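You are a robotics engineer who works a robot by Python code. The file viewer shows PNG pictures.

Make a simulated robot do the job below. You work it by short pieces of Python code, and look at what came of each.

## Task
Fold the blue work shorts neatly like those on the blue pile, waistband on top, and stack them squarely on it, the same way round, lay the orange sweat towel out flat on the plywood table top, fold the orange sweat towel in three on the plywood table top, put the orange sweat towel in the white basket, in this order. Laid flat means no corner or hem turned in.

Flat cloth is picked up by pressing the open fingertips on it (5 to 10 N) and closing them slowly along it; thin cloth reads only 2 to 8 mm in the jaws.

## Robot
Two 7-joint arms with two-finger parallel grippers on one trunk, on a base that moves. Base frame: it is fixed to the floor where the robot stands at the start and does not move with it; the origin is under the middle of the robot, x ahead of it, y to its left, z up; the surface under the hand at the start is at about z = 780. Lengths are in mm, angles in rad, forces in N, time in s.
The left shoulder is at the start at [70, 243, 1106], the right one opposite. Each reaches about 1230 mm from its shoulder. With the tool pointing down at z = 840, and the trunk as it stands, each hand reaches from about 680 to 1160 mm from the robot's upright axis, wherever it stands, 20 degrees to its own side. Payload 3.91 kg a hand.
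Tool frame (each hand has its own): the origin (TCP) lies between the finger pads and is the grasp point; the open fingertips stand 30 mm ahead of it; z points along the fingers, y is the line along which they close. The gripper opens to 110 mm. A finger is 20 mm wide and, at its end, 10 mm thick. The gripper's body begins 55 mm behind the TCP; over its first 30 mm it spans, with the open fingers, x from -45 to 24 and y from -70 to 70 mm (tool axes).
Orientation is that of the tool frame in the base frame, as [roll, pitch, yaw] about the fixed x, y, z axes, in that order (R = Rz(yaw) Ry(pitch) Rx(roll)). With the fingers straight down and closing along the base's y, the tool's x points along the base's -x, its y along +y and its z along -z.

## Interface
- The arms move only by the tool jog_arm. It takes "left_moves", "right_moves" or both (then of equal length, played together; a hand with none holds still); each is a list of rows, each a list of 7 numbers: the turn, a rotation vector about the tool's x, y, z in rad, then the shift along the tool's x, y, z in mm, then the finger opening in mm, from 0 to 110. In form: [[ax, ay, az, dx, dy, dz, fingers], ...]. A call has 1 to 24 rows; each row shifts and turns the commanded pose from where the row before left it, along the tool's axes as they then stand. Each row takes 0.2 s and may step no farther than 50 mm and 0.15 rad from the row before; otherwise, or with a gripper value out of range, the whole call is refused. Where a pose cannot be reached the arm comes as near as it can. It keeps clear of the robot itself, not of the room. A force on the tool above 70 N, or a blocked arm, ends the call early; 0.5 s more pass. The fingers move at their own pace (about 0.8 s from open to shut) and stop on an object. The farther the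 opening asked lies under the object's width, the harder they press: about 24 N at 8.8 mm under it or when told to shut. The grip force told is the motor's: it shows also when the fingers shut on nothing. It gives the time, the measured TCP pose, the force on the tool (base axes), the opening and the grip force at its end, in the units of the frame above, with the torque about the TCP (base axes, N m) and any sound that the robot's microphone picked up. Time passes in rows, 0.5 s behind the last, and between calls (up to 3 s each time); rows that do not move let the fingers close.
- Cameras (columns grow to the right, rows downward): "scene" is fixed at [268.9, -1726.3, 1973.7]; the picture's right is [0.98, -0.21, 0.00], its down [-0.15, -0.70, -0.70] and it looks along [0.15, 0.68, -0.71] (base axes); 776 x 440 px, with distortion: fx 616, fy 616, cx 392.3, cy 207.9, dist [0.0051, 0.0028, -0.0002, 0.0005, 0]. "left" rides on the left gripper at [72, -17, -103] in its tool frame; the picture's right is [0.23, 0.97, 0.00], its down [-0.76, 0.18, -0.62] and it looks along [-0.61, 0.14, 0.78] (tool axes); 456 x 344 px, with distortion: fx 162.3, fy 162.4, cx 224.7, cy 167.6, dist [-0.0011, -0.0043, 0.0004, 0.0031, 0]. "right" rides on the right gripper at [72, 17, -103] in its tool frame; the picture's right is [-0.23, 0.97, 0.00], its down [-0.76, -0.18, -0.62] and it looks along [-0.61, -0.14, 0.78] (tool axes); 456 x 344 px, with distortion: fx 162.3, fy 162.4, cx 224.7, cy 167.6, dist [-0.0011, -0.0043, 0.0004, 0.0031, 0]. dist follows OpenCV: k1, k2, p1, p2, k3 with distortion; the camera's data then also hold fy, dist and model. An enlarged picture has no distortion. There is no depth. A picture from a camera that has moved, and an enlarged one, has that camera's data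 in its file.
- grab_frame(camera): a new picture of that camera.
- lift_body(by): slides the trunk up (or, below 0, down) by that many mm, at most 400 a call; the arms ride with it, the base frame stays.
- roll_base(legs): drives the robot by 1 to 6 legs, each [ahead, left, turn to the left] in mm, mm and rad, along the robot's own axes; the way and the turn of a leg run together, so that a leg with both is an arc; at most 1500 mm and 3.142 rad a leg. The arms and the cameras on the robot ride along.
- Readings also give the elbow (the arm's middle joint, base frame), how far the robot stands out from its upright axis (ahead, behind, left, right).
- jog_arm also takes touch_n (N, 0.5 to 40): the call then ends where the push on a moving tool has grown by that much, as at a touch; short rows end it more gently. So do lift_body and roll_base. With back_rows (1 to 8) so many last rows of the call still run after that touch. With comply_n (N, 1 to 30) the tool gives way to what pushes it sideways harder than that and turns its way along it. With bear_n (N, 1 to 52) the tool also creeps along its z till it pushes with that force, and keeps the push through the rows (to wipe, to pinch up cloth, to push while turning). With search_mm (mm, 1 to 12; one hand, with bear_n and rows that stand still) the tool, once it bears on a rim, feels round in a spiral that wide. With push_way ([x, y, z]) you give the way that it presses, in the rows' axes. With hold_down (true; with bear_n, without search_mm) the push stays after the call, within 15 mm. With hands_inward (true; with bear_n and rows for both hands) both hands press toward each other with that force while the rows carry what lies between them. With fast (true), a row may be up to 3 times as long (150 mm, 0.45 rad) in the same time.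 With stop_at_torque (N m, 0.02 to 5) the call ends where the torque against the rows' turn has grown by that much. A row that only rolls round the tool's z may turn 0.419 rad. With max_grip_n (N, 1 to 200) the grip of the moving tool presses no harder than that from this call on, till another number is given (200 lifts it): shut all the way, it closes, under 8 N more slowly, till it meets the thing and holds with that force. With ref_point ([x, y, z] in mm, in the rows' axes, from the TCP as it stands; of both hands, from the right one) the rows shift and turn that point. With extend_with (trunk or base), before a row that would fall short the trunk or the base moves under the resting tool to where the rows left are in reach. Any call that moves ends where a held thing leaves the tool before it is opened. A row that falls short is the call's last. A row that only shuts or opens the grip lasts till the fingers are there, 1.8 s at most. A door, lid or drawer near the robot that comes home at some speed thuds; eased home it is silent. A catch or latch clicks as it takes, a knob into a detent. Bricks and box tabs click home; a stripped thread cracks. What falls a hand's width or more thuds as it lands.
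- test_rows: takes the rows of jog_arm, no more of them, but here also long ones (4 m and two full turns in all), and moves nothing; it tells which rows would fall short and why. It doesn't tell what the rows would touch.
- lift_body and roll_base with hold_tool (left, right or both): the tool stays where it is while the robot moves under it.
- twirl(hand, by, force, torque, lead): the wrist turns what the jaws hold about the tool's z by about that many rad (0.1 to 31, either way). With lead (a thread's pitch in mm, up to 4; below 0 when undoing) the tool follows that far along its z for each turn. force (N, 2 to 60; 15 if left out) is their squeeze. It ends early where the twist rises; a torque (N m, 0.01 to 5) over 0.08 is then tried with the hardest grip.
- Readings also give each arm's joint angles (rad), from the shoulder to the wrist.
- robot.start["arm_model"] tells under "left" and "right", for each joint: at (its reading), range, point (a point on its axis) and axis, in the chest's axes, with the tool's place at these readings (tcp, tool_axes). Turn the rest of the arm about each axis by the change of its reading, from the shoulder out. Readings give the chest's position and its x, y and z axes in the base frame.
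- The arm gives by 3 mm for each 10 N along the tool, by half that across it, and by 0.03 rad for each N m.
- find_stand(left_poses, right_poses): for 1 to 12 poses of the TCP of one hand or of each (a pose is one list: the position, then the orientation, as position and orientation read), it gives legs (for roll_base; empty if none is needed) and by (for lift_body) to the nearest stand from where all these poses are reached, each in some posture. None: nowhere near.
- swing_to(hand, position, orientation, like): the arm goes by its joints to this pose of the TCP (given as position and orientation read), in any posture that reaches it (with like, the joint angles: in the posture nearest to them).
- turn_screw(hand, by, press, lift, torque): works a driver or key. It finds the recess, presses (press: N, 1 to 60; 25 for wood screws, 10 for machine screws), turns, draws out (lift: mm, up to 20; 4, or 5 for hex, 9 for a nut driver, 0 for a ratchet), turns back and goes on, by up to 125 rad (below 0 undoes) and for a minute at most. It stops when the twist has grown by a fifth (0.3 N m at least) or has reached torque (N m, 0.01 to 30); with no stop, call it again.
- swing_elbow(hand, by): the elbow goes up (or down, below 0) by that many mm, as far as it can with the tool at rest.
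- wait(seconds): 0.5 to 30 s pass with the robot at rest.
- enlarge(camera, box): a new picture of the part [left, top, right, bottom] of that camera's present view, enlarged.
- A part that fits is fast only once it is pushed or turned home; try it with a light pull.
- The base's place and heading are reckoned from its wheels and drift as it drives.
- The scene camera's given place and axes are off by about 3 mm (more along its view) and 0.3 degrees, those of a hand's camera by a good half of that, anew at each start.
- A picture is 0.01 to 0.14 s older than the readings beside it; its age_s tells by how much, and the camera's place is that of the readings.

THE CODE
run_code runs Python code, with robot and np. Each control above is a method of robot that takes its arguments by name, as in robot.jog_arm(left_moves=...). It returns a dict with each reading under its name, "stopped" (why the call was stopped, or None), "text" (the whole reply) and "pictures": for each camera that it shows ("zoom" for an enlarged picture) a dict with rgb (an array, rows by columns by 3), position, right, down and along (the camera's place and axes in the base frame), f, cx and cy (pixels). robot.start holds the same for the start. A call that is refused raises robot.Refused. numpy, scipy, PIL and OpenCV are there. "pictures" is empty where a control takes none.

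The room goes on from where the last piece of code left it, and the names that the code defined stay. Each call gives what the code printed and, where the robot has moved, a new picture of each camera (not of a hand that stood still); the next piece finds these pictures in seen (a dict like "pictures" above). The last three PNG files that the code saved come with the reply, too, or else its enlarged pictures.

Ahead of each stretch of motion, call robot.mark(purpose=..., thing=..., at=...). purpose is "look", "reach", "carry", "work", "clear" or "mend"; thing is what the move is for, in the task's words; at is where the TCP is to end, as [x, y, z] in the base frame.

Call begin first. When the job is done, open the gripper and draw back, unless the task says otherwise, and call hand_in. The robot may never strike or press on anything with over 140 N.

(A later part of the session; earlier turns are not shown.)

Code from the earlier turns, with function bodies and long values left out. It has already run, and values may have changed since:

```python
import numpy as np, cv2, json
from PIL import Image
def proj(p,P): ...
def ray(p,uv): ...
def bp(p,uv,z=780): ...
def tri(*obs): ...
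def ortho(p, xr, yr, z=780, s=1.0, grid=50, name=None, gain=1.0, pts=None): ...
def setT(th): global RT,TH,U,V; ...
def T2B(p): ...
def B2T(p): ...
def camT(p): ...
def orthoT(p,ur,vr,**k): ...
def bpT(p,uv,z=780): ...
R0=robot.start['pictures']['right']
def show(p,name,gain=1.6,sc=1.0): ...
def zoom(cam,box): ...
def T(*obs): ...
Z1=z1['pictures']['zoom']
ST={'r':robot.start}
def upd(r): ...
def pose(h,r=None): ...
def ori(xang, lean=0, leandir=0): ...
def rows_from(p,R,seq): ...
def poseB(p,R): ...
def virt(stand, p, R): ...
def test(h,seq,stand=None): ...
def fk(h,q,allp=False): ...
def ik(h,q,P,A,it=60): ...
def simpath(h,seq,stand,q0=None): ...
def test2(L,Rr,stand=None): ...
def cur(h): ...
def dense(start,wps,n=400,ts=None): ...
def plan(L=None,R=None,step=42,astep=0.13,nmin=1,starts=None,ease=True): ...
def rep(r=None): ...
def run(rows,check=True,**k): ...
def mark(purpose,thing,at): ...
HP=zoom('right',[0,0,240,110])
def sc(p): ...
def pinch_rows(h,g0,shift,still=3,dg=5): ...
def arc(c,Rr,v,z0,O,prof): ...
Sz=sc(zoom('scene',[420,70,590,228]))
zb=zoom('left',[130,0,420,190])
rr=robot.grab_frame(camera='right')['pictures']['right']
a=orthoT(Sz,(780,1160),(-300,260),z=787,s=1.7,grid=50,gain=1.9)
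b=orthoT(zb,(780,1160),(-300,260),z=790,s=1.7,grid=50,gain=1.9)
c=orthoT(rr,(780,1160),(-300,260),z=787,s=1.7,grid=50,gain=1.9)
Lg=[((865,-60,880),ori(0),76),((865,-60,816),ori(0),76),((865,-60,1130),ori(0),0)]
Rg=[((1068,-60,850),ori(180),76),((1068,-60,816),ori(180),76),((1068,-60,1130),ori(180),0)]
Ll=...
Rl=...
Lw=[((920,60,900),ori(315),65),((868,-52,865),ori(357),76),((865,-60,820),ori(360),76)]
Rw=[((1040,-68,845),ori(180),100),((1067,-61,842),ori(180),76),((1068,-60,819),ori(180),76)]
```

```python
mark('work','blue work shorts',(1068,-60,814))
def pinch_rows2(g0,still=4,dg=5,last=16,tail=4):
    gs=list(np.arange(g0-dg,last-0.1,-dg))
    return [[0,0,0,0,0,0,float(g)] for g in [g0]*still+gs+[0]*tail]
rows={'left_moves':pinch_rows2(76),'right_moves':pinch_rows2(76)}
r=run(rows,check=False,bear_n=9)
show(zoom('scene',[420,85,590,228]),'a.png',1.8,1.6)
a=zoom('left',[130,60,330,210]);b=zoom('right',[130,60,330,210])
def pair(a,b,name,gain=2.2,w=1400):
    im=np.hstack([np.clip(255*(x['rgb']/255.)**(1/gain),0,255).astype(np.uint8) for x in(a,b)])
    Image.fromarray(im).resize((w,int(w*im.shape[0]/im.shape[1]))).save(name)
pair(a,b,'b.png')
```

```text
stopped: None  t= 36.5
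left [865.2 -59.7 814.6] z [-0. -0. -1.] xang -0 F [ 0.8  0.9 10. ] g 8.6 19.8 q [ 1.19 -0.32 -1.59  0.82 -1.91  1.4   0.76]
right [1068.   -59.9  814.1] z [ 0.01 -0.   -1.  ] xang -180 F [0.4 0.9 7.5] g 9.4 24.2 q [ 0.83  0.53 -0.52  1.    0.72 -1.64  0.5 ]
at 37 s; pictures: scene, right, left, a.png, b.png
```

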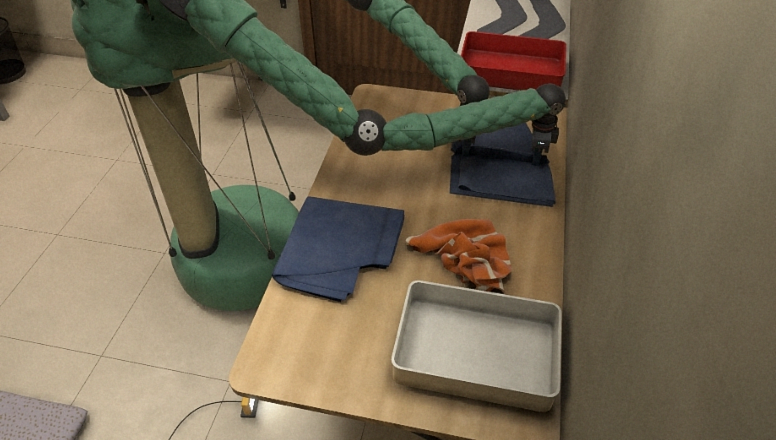

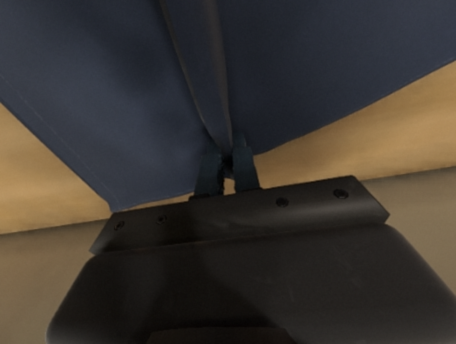

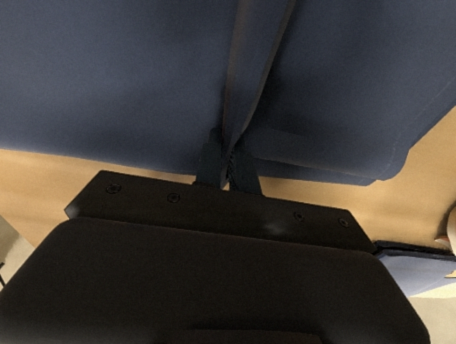

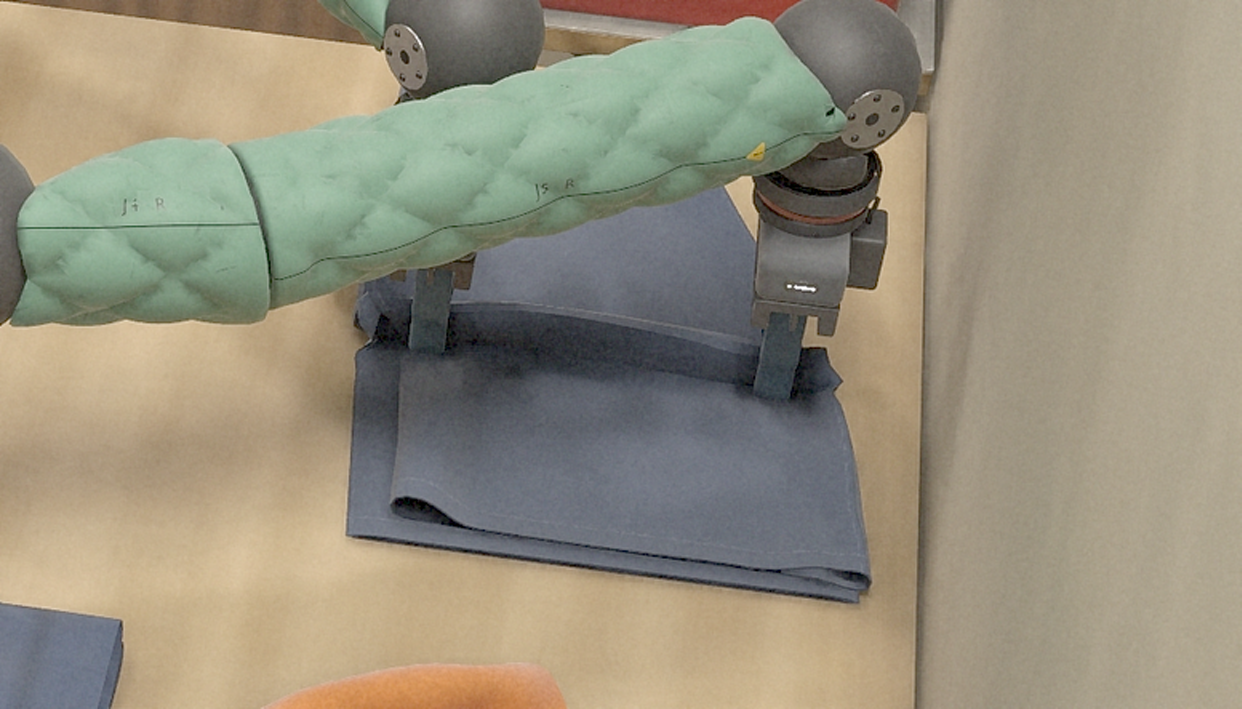

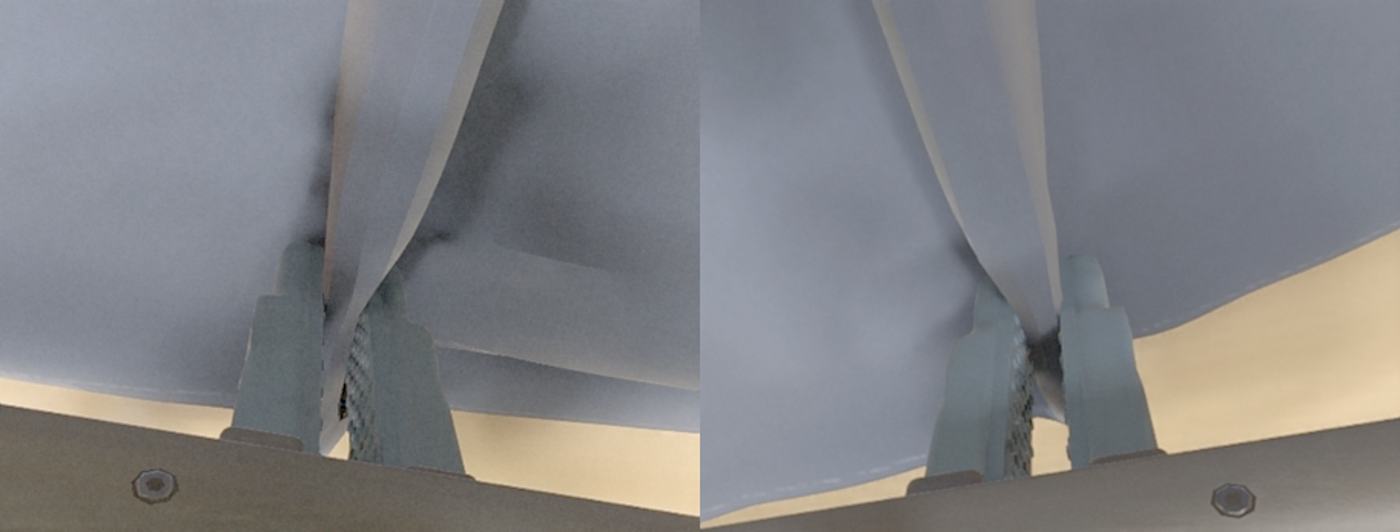

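```python
mark('work','blue work shorts',(1043,-60,1130))
Lw=[((865,-60,900),ori(0),0),((858,-58,1030),ori(0),0),((840,-60,1130),ori(0),0)]
Rw=[((1068,-60,900),ori(180),0),((1061,-58,1030),ori(180),0),((1043,-60,1130),ori(180),0)]
r=run(plan(Lw,Rw,step=28))
show(zoom('scene',[400,20,600,200]),'a.png',1.8,1.8)
print(B2T(r['right_elbow']),B2T(r['left_elbow']))
```

```text
stopped: None  t= 39.7
left [ 841.   -59.5 1126.3] z [-0. -0. -1.] xang -0 F [ 1.3 -0.1 -1.3] g 8.5 19.4 q [ 1.48 -0.22 -1.38  1.15 -1.74  1.72  0.94]
right [1045.2  -60.8 1124.9] z [-0.01 -0.   -1.  ] xang 180 F [-1.5 -0.1 -1.1] g 9.2 24.3 q [ 1.2   0.77 -0.84  1.28  1.16 -1.92  0.76]
[ 662.20153443 -361.51504505 1172.        ] [ 502.48429862  317.80108503 1258.        ]
at 40 s; pictures: scene, right, left, a.png
```

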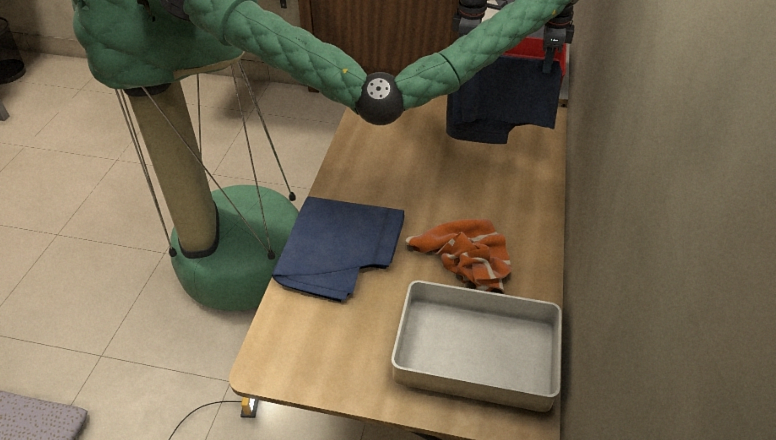

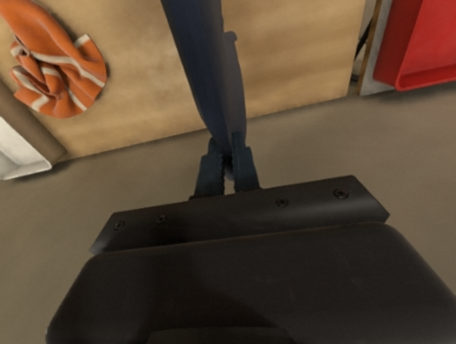

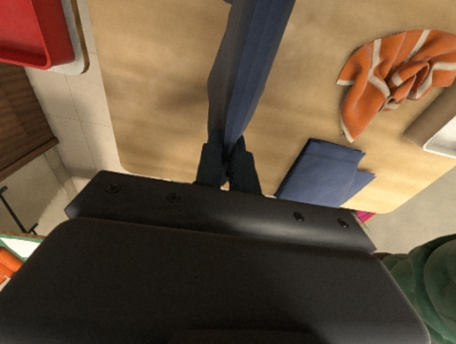

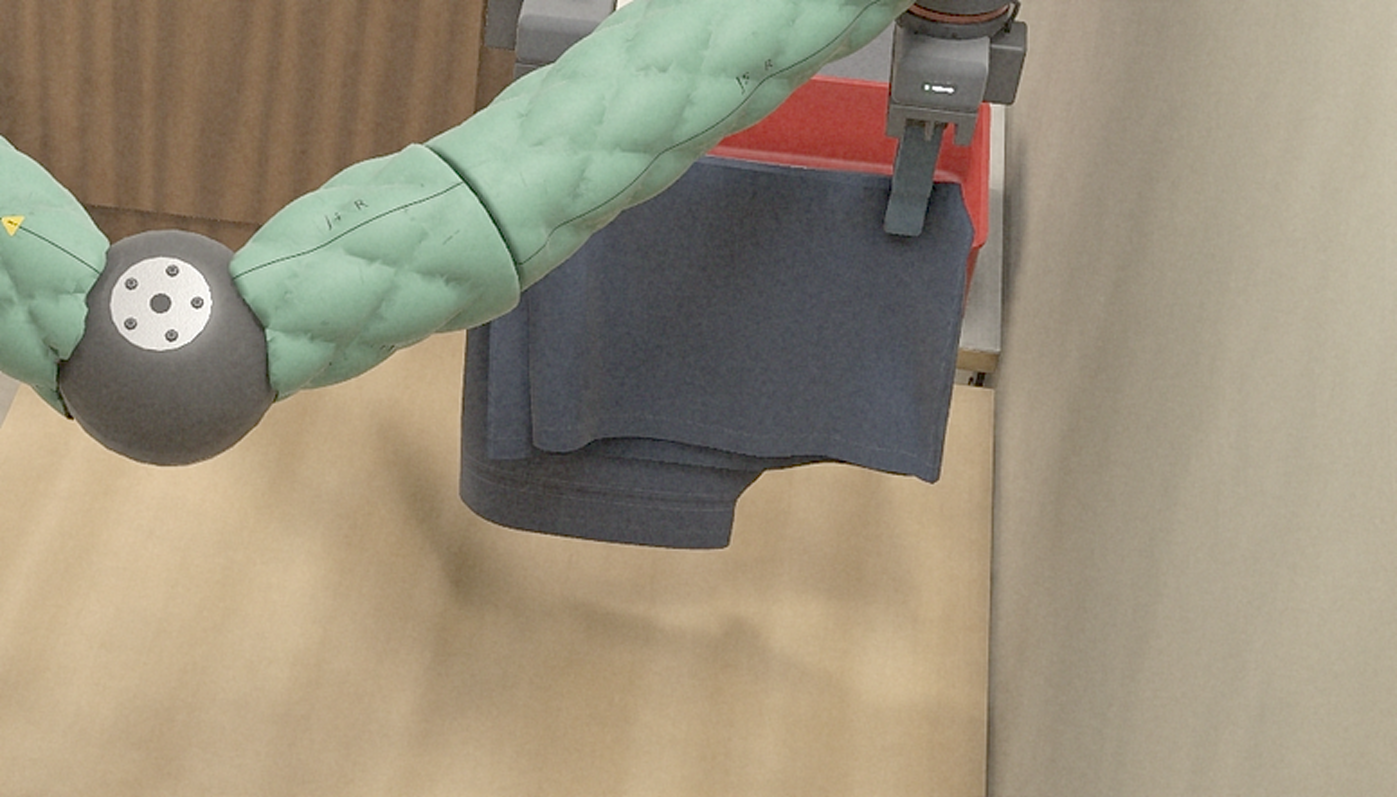

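```python
PL0=zoom('left',[255,120,395,225])
TW0=zoom('left',[320,10,456,160]); TW1=zoom('right',[0,0,150,130])
mark('carry','blue work shorts',(854,-606,1130))
r=upd(robot.roll_base(legs=[[0,0,-0.56]])); print(r['text'].split('left_contact')[0], r['robot x, y, heading']); rep(r)
pl,_=pose('left');pr,_=pose('right'); print(np.linalg.norm(pl-pr))
```

```text
clock: 45.1
left_position: [433.9, -721.7, 1126.3]
left_orientation: [-3.142, 0.003, -0.958]
 [1.7, -0.1, -0.539]
stopped: None  t= 45.1
left [ 688.2 -485.2 1126.3] z [-0.  0. -1.] xang -31 F [ 1.1 -0.5 -1.2] g 8.3 19.7 q [ 1.48 -0.22 -1.38  1.15 -1.74  1.72  0.94]
right [ 863.2 -591.5 1124.8] z [-0.01  0.01 -1.  ] xang 149 F [-1.1  0.4 -1.1] g 9.0 24.2 q [ 1.2   0.77 -0.84  1.28  1.16 -1.92  0.76]
204.68251024452476
at 45 s; pictures: scene, right, left, 103_zoom.png, 104_zoom.png, 105_zoom.png
```

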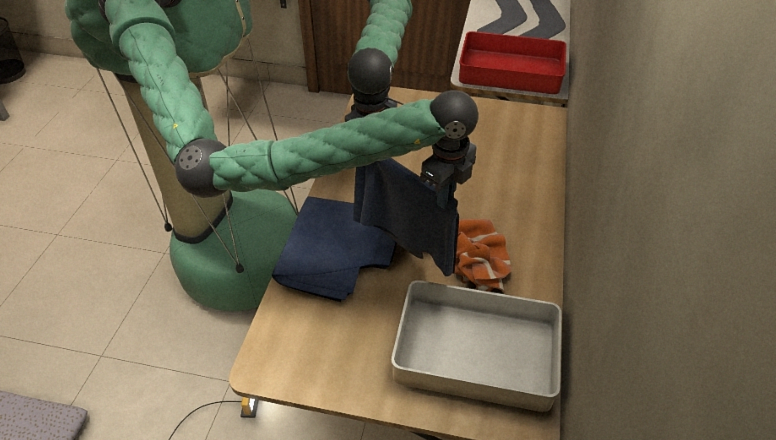

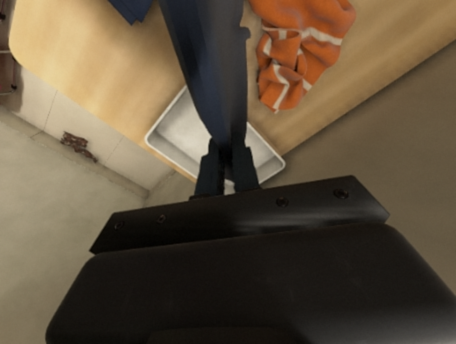

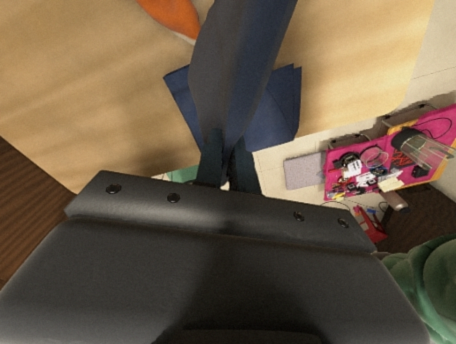

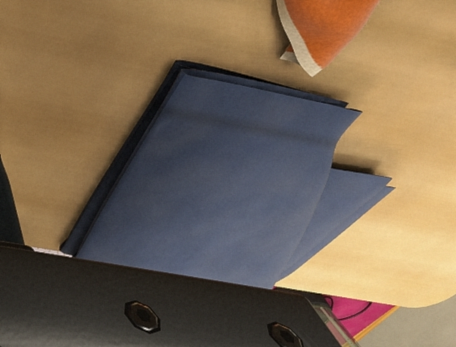

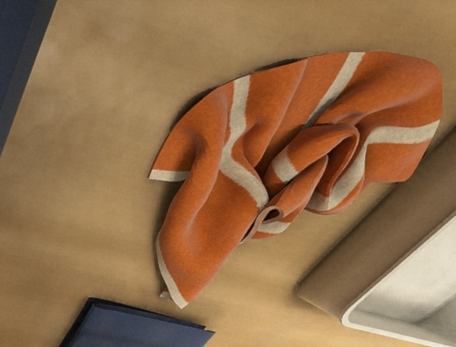

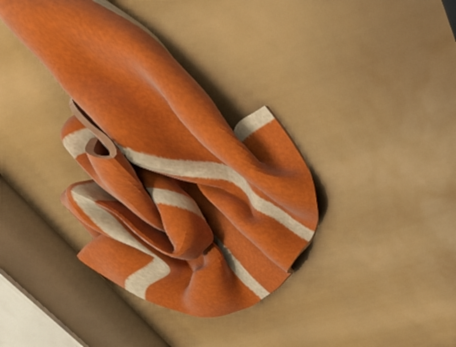

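```python
PL1=zoom('left',[150,50,320,178]); show(PL1,'c.png',1.8,2)
HPs=HP
print('top waist centre',T((PL0,(181,74)),(HP,(62/1.6,270/1.6))), T((PL0,(181,74)),(R0,(265,64))))
print('top waist side',T((PL0,(361,111)),(R0,(166,43))))
a=orthoT(PL0,(420,800),(-700,-300),s=1.8,z=797,gain=1.7,grid=20)
b=orthoT(PL1,(420,800),(-700,-300),s=1.8,z=797,gain=1.7,grid=20)
Image.fromarray(np.hstack([a,b])).save('a.png')
a=orthoT(sc(Z1),(420,800),(-700,-300),s=1.8,z=797,gain=1.7,grid=20)
b=orthoT(HP,(420,800),(-700,-300),s=1.8,z=797,gain=1.7,grid=20)
Image.fromarray(np.hstack([a,b])).save('b.png')
```

```text
top waist centre (array([ 731.5, -345.9,  801.5]), array([1.8, 1.8])) (array([ 734.5, -345.9,  805.3]), array([1.4, 1.4]))
top waist side (array([ 736.4, -535.6,  805.7]), array([0.6, 0.6]))
at 48 s; pictures: c.png, a.png, b.png
```

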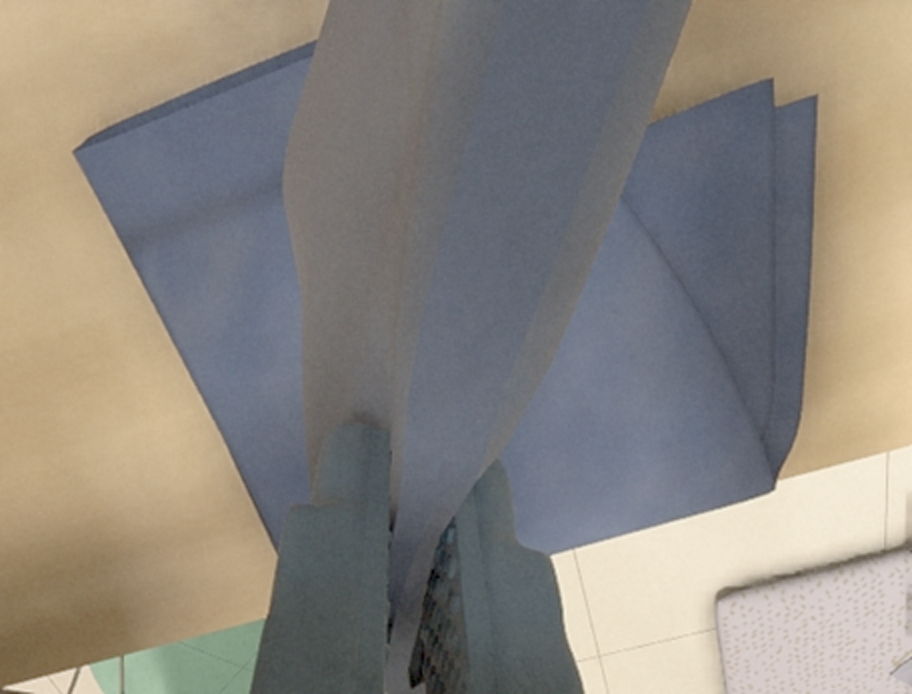

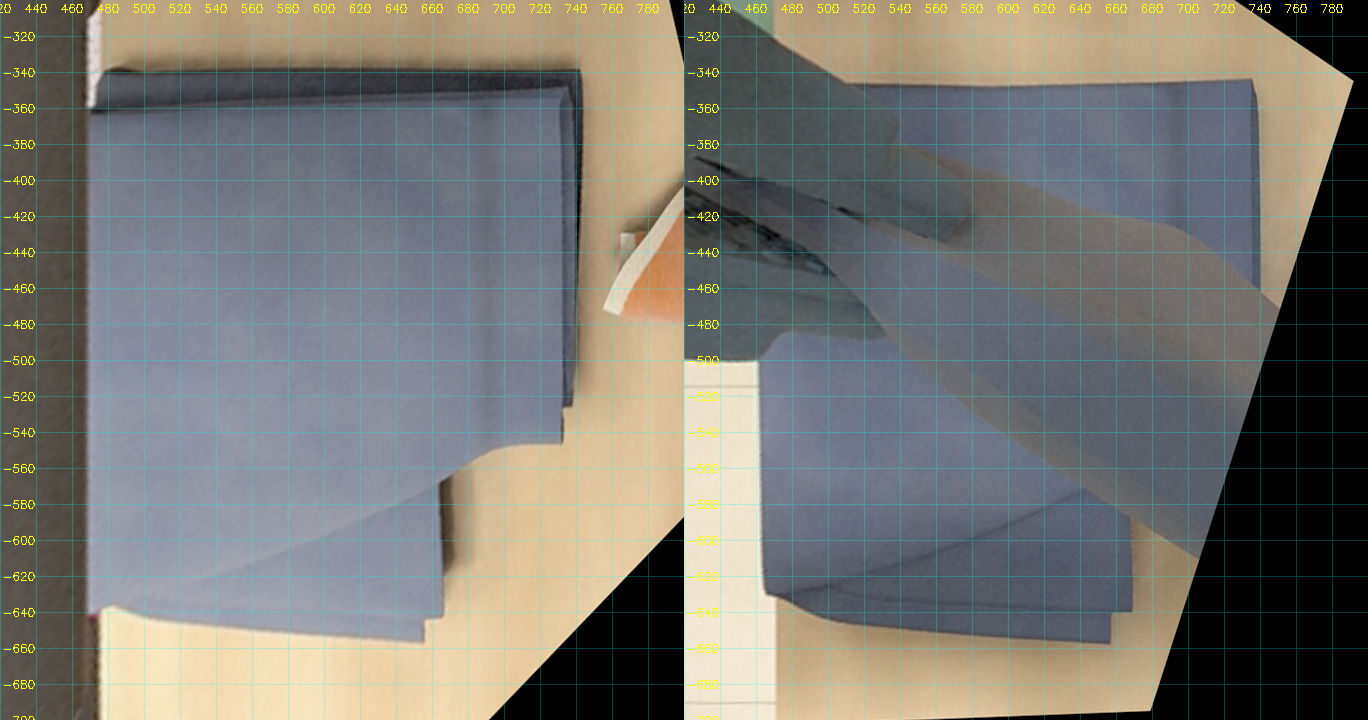

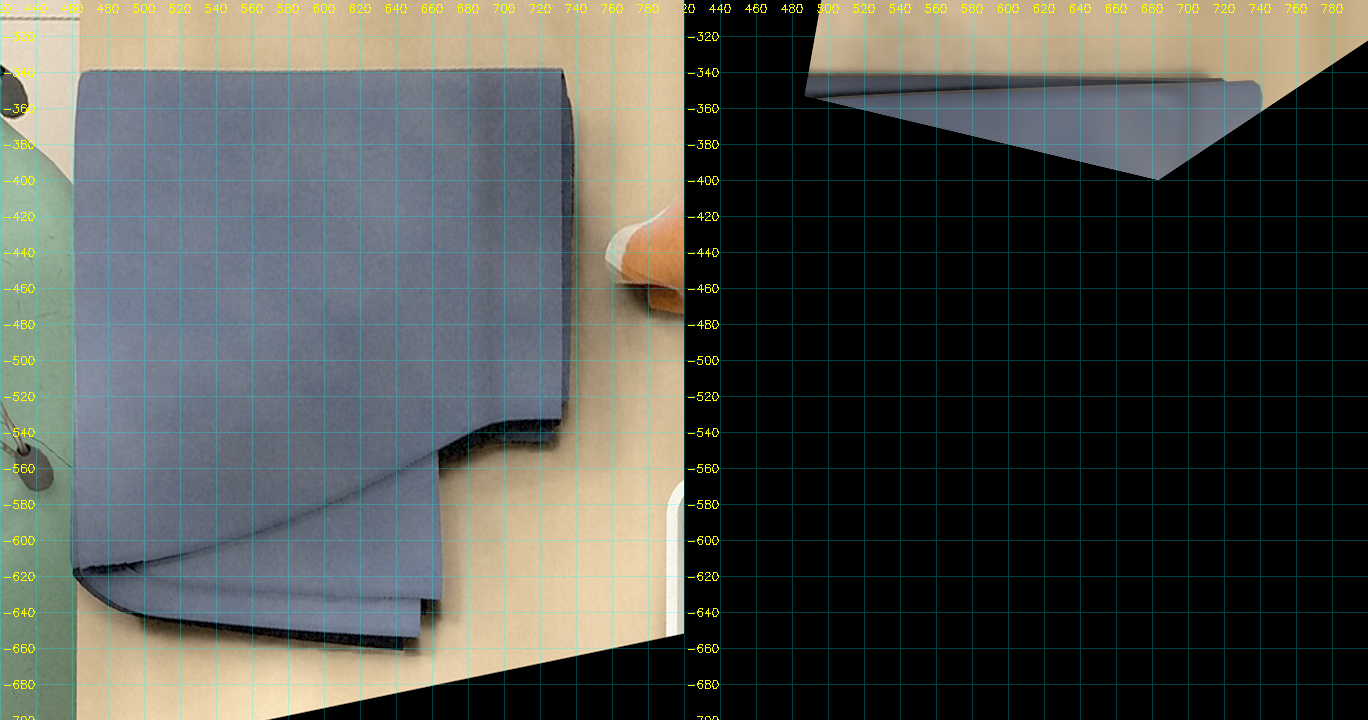

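```python
pl,_=pose('left');pr,_=pose('right');m0=(pl+pr)/2;a0=np.degrees(np.arctan2(*(pr-pl)[[1,0]]))
m1=np.array([750,-495,1110.]);Lw=[];Rw=[]
for s in np.linspace(0,1,7)[1:]:
    m=m0+(m1-m0)*s; m[2]=m0[2]+(m1[2]-m0[2])*s**3; a=a0+(-90-a0)*s; d=np.array([np.cos(np.radians(a)),np.sin(np.radians(a)),0])*101.8
    Lw.append((m-d,ori(a),0));Rw.append((m+d,ori(a+180),0))
mark('carry','blue work shorts',Rw[-1][0])
r=run(plan(Lw,Rw,step=25,astep=0.1))
SH=sc(zoom('scene',[260,130,500,310]));show(SH,'a.png',1.8,1.8)
print(B2T(r['right_elbow']),B2T(r['left_elbow']))
```

```text
stopped: None  t= 51.7
left [ 749.1 -391.9 1110.6] z [ 0.01  0.   -1.  ] xang -90 F [ 0.2 -0.1 -1.4] g 8.3 19.2 q [ 1.49 -0.05 -1.43  1.26 -1.7   1.68 -0.15]
right [ 749.9 -595.  1109.8] z [ 0. -0. -1.] xang 90 F [ 0.1  0.1 -0.9] g 8.6 22.8 q [ 1.14  1.02 -0.93  1.61  1.33 -1.83  1.93]
[ 272.08583399 -725.93477596 1186.        ] [ 624.11901884  101.49113418 1259.        ]
at 52 s; pictures: scene, right, left, a.png
```

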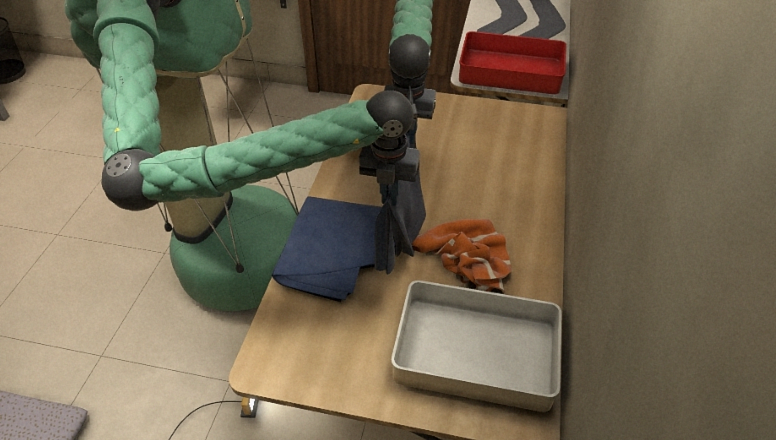

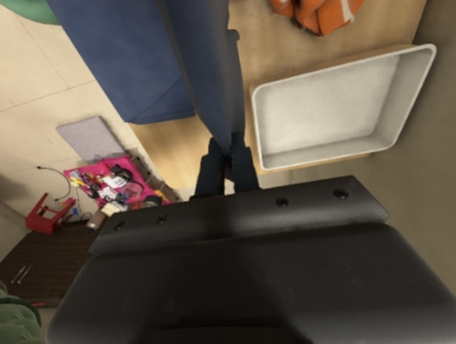

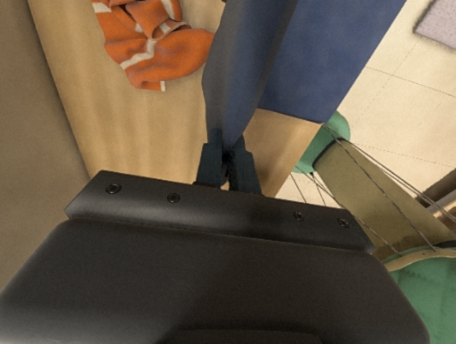

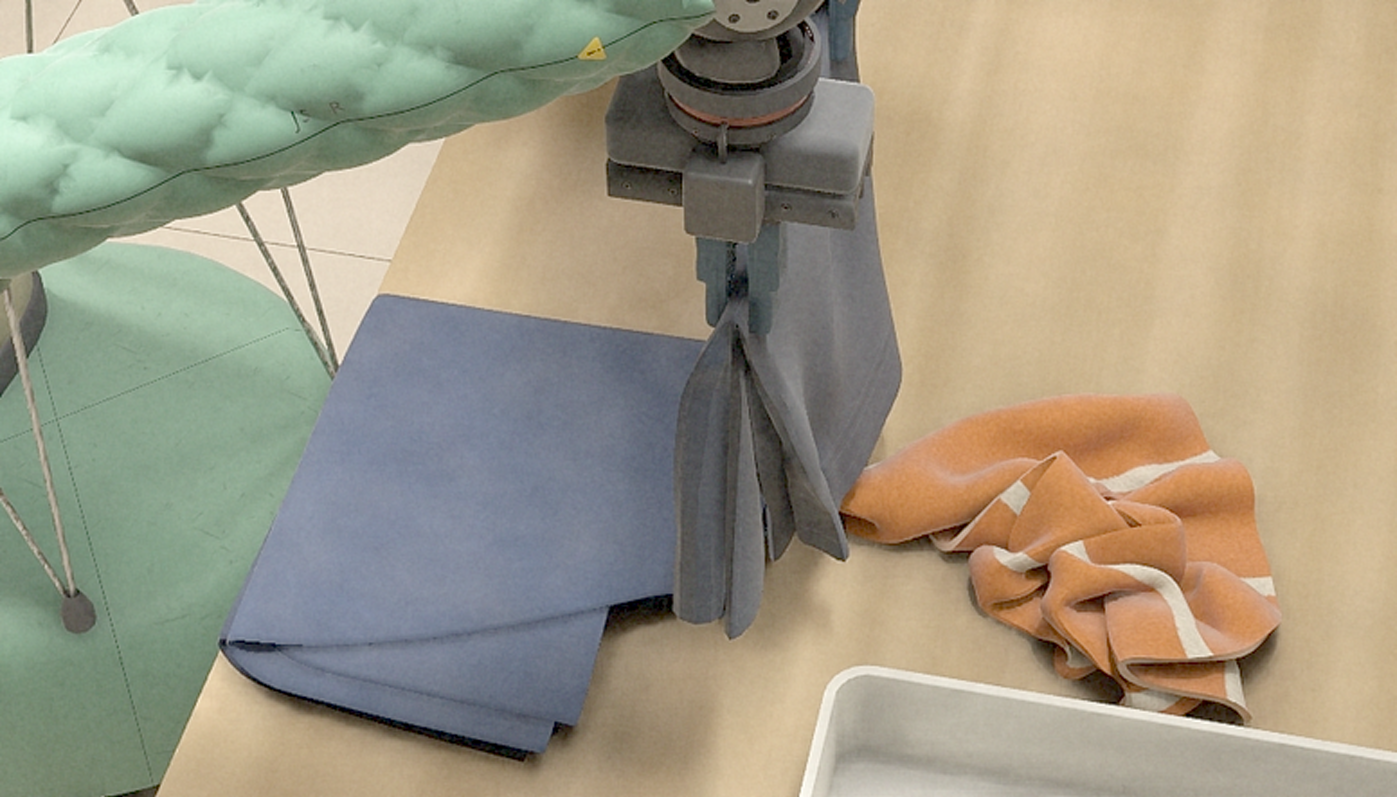

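```python
lay=[(738,1075,0),(718,1042,2),(692,1008,7),(625,950,20),(562,895,35),(510,853,51),(486,836,60)]
Lw=[((u,-393,z),ori(270,l,0),0) for u,z,l in lay]
Rw=[((u,-596,z),ori(90,l,0),0) for u,z,l in lay]
mark('carry','blue work shorts',Rw[-1][0])
rows=plan(Lw,Rw,step=22,astep=0.1);print(len(rows['left_moves']))
r=run(rows)
SH=sc(zoom('scene',[230,160,450,320]));show(SH,'a.png',1.8,1.8)
print(B2T(ST['r']['right_elbow']),B2T(ST['r']['left_elbow']))
```

```text
19
stopped: None  t= 57.0
left [ 484.9 -392.1  838.5] z [ 0.87 -0.01 -0.5 ] xang -90 F [1.3 0.9 7.7] g 7.9 17.6 q [ 1.32 -0.28 -2.11  1.69 -2.7   1.85  0.72]
right [ 485.9 -594.1  837.8] z [ 0.86 -0.   -0.5 ] xang 90 F [-0.3  0.7  1.1] g 7.7 21.0 q [-0.69  1.12  0.14  2.14  0.1  -0.41  2.53]
[-141.24092302 -718.06127988 1093.        ] [ 564.31532332   -5.76332028 1151.        ]
at 57 s; pictures: scene, right, left, a.png
```

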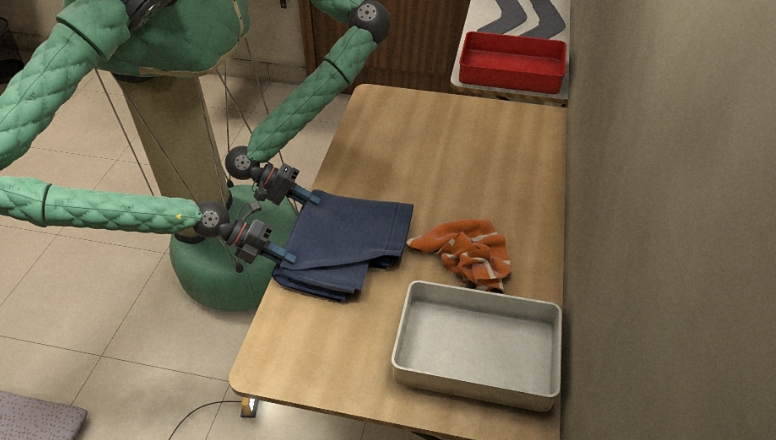

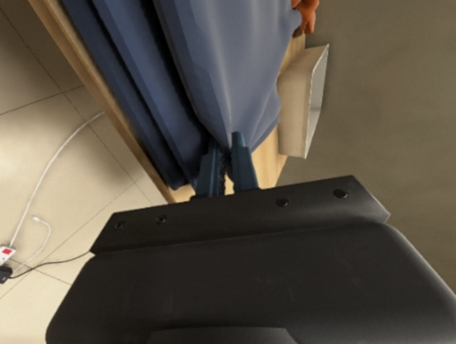

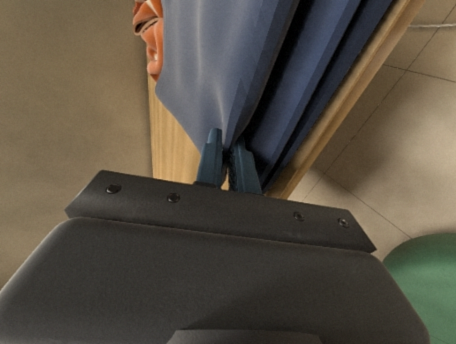

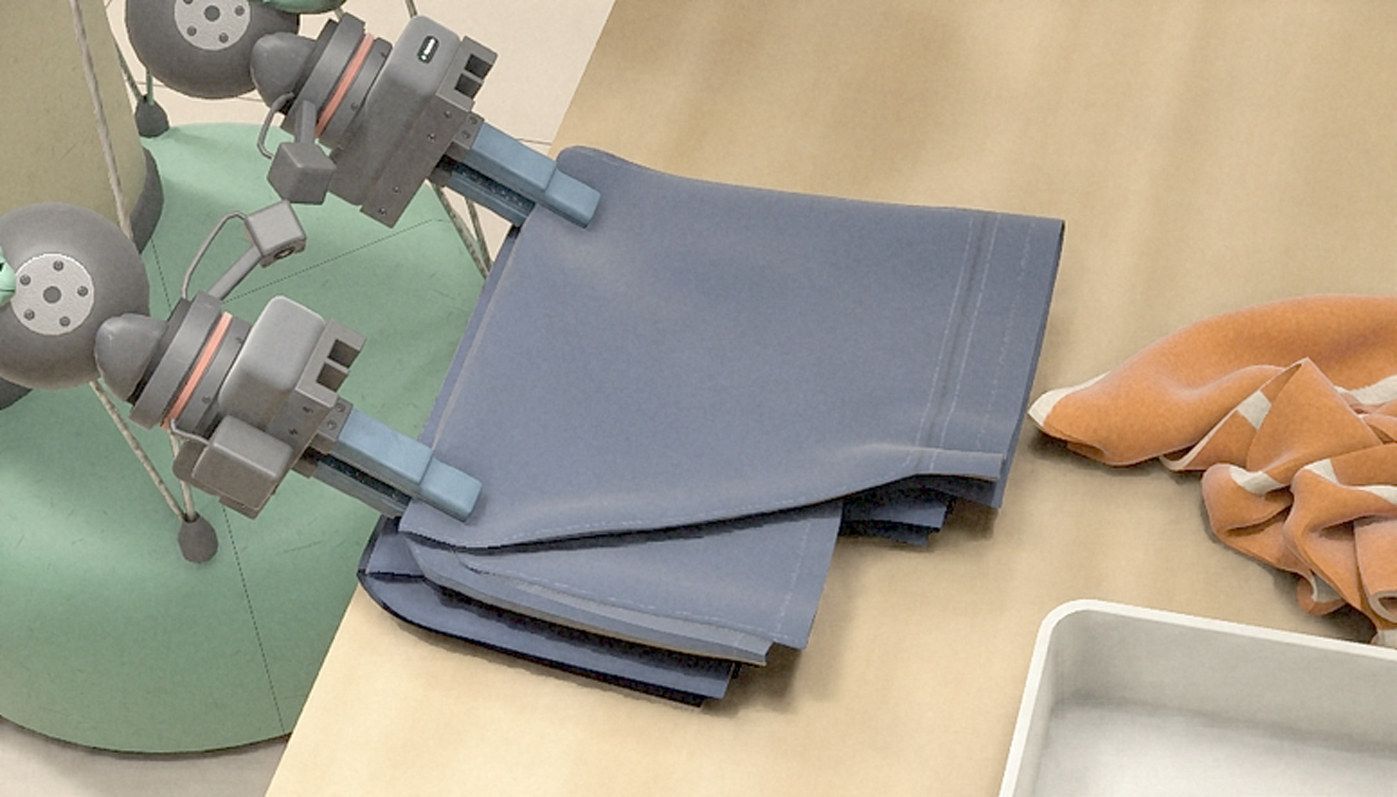

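```python
for z in (805,815,825):
    print(z,'waist centre',bpT(SH,(1063/1.8,219/1.8),z).round(),'waist side low',bpT(SH,(1000/1.8,505/1.8),z).round(),'hem top',bpT(SH,(806/1.8,648/1.8),z).round(),'hem low',bpT(SH,(765/1.8,664/1.8),z).round(),'centre edge mid',bpT(SH,(800/1.8,197/1.8),z).round())
Zp=sc(Z1)
for z in (795,805,815):
    print('pile',z,'waist centre',bpT(Zp,(589,102),z).round(),'waist side',bpT(Zp,(537,290),z).round(),'hem top',bpT(Zp,(415,388),z).round(),'hem low',bpT(Zp,(390,408),z).round(),'fold centre',bpT(Zp,(261,57),z).round(),'fold side',bpT(Zp,(139,322),z).round())
# fingertip check of the scene camera
for h in('left','right'):
    p,R=pose(h); q=p+R@[0,0,30]; print(h,proj(camT(SH),q)[0]*1.8, proj(camT(SH),p)[0]*1.8)
a=zoom('left',[130,0,440,230]);b=zoom('right',[20,0,330,230]);pair(a,b,'b.png',1.8)
```

```text
805 waist centre [ 753. -319.  805.] waist side low [ 759. -520.  805.] hem top [ 686. -624.  805.] hem low [ 669. -637.  805.] centre edge mid [ 611. -331.  805.]
815 waist centre [ 755. -328.  815.] waist side low [ 760. -528.  815.] hem top [ 688. -631.  815.] hem low [ 672. -644.  815.] centre edge mid [ 614. -341.  815.]
825 waist centre [ 757. -338.  825.] waist side low [ 762. -536.  825.] hem top [ 690. -638.  825.] hem low [ 674. -651.  825.] centre edge mid [ 617. -350.  825.]
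pile 795 waist centre [ 732. -336.  795.] waist side [ 731. -529.  795.] hem top [ 666. -632.  795.] hem low [ 654. -651.  795.] fold centre [ 465. -340.  795.] fold side [ 460. -615.  795.]
pile 805 waist centre [ 734. -346.  805.] waist side [ 733. -537.  805.] hem top [ 669. -639.  805.] hem low [ 656. -658.  805.] fold centre [ 469. -349.  805.] fold side [ 464. -623.  805.]
pile 815 waist centre [ 735. -355.  815.] waist side [ 734. -545.  815.] hem top [ 671. -646.  815.] hem low [ 658. -665.  815.] fold centre [ 473. -359.  815.] fold side [ 468. -630.  815.]
left [585.80543442 225.20168993] [535.76370426 197.81180616]
right [468.0733653  518.41141393] [412.80904934 489.90791534]
at 58 s; pictures: b.png
```

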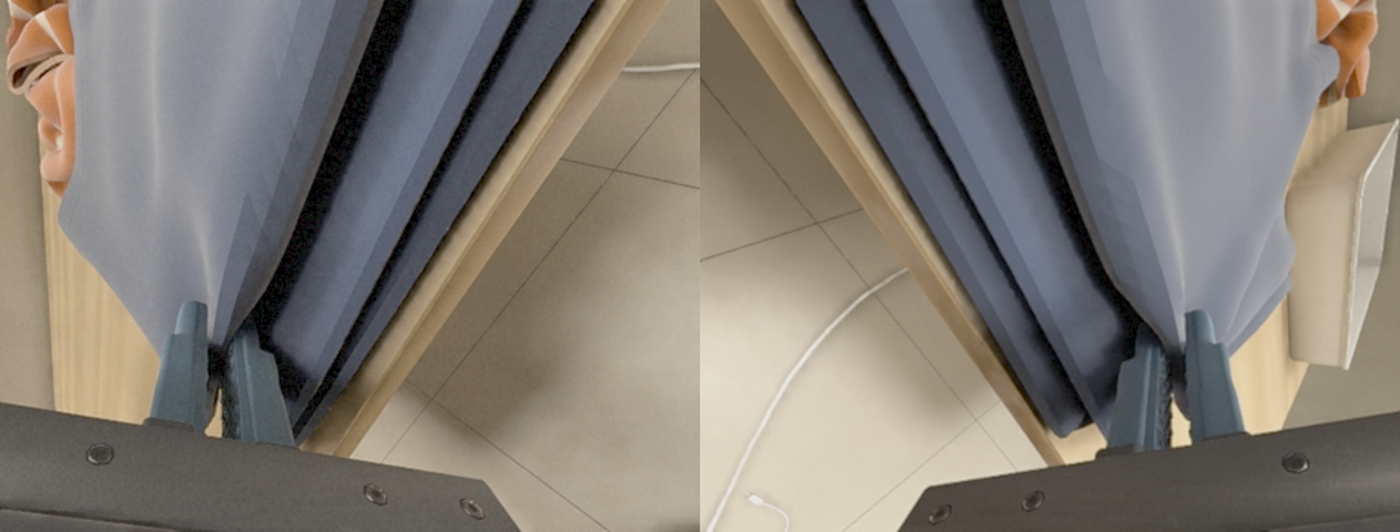

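```python
mark('carry','blue work shorts',(466,-602,838))
r=run(plan([((477,-396,840),ori(270,63,0),0),((466,-399,839),ori(270,66,0),0)],[((477,-599,839),ori(90,63,0),0),((466,-602,838),ori(90,66,0),0)],step=8,astep=0.05))
SH=sc(zoom('scene',[230,160,450,320]));show(SH,'a.png',1.8,1.8)
```

```text
stopped: None  t= 60.3
left [ 466.5 -399.4  837.2] z [ 0.91  0.   -0.41] xang -90 F [2.3 0.3 5.1] g 7.7 17.9 q [ 1.31 -0.33 -2.15  1.67 -2.74  1.93  0.75]
right [ 464.7 -602.4  836.8] z [ 0.91  0.   -0.41] xang 90 F [ 1.   1.7 -0.3] g 7.7 21.0 q [-0.74  0.99  0.22  2.13  0.03 -0.29  2.49]
at 60 s; pictures: scene, right, left, a.png
```

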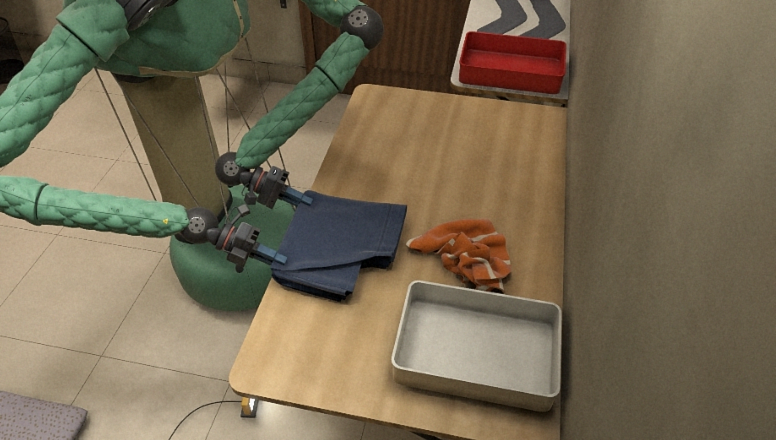

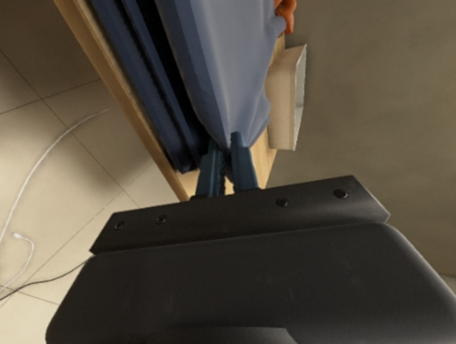

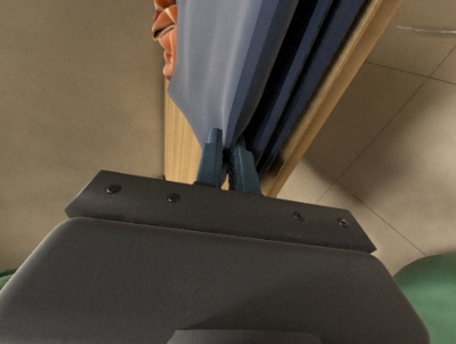

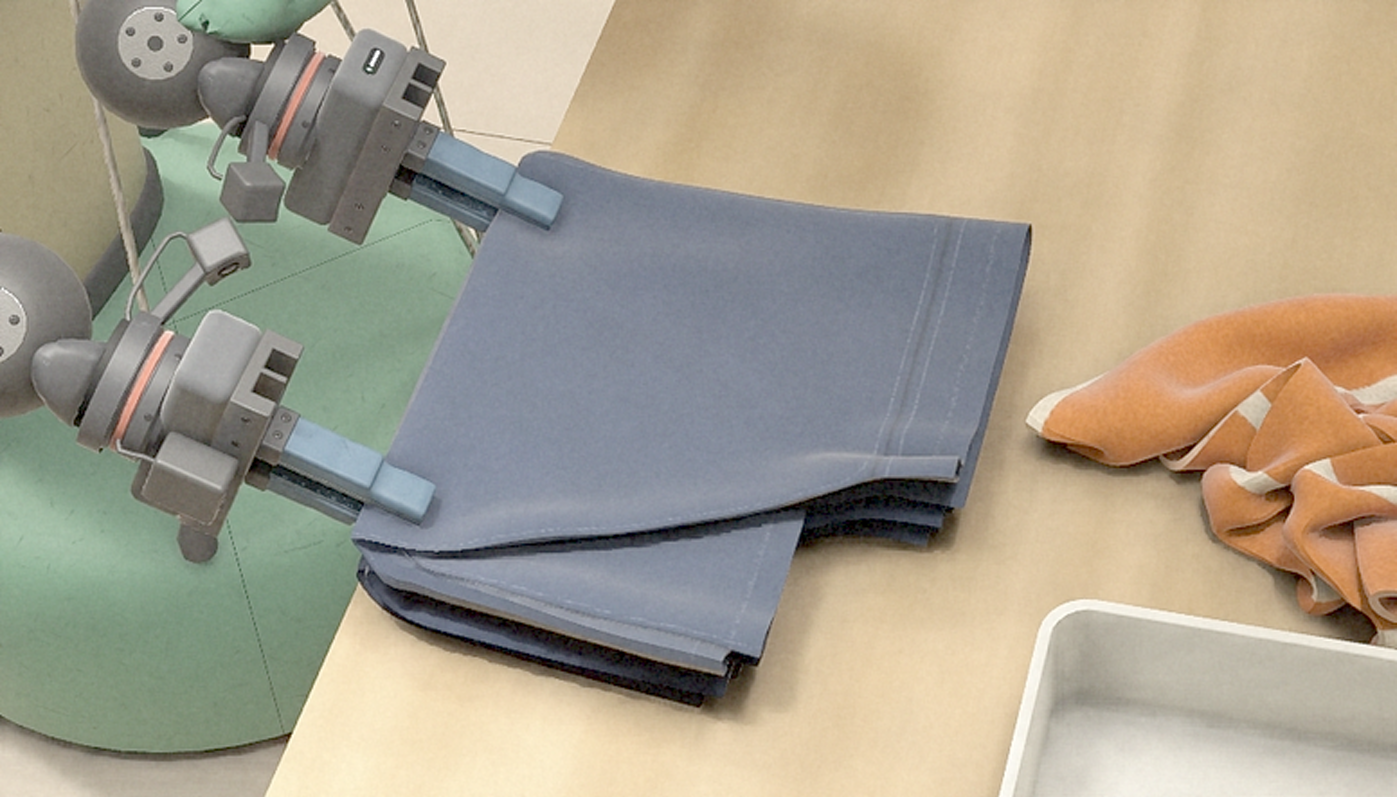

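```python
mark('clear','blue work shorts',(430,-602,900))
rel=[(468,844,66,20),(469,848,66,28),(450,848,63,30),(425,852,56,32),(418,875,44,36),(425,905,30,40)]
r=run(plan([((u,-399,z),ori(270,l,0),g) for u,z,l,g in rel],[((u,-602,z-2),ori(90,l,0),g) for u,z,l,g in rel],step=11,astep=0.1))
SH=sc(zoom('scene',[250,170,430,315]));show(SH,'a.png',1.8,1.8)
show(zoom('scene',[345,225,420,280]),'b.png',2.0,1.5)
```

```text
stopped: None  t= 63.3
left [ 424.9 -399.4  904.9] z [ 0.5  -0.   -0.87] xang -90 F [0.7 0.2 1.8] g 40.0 0.1 q [ 1.31 -0.19 -1.83  1.82 -2.31  1.74  0.61]
right [ 424.3 -602.5  903.2] z [ 0.5   0.   -0.86] xang 90 F [-0.2  0.1 -0.1] g 39.8 0.0 q [-1.01  1.24  0.6   2.29  0.89 -0.89  2.07]
at 63 s; pictures: scene, right, left, a.png, b.png
```

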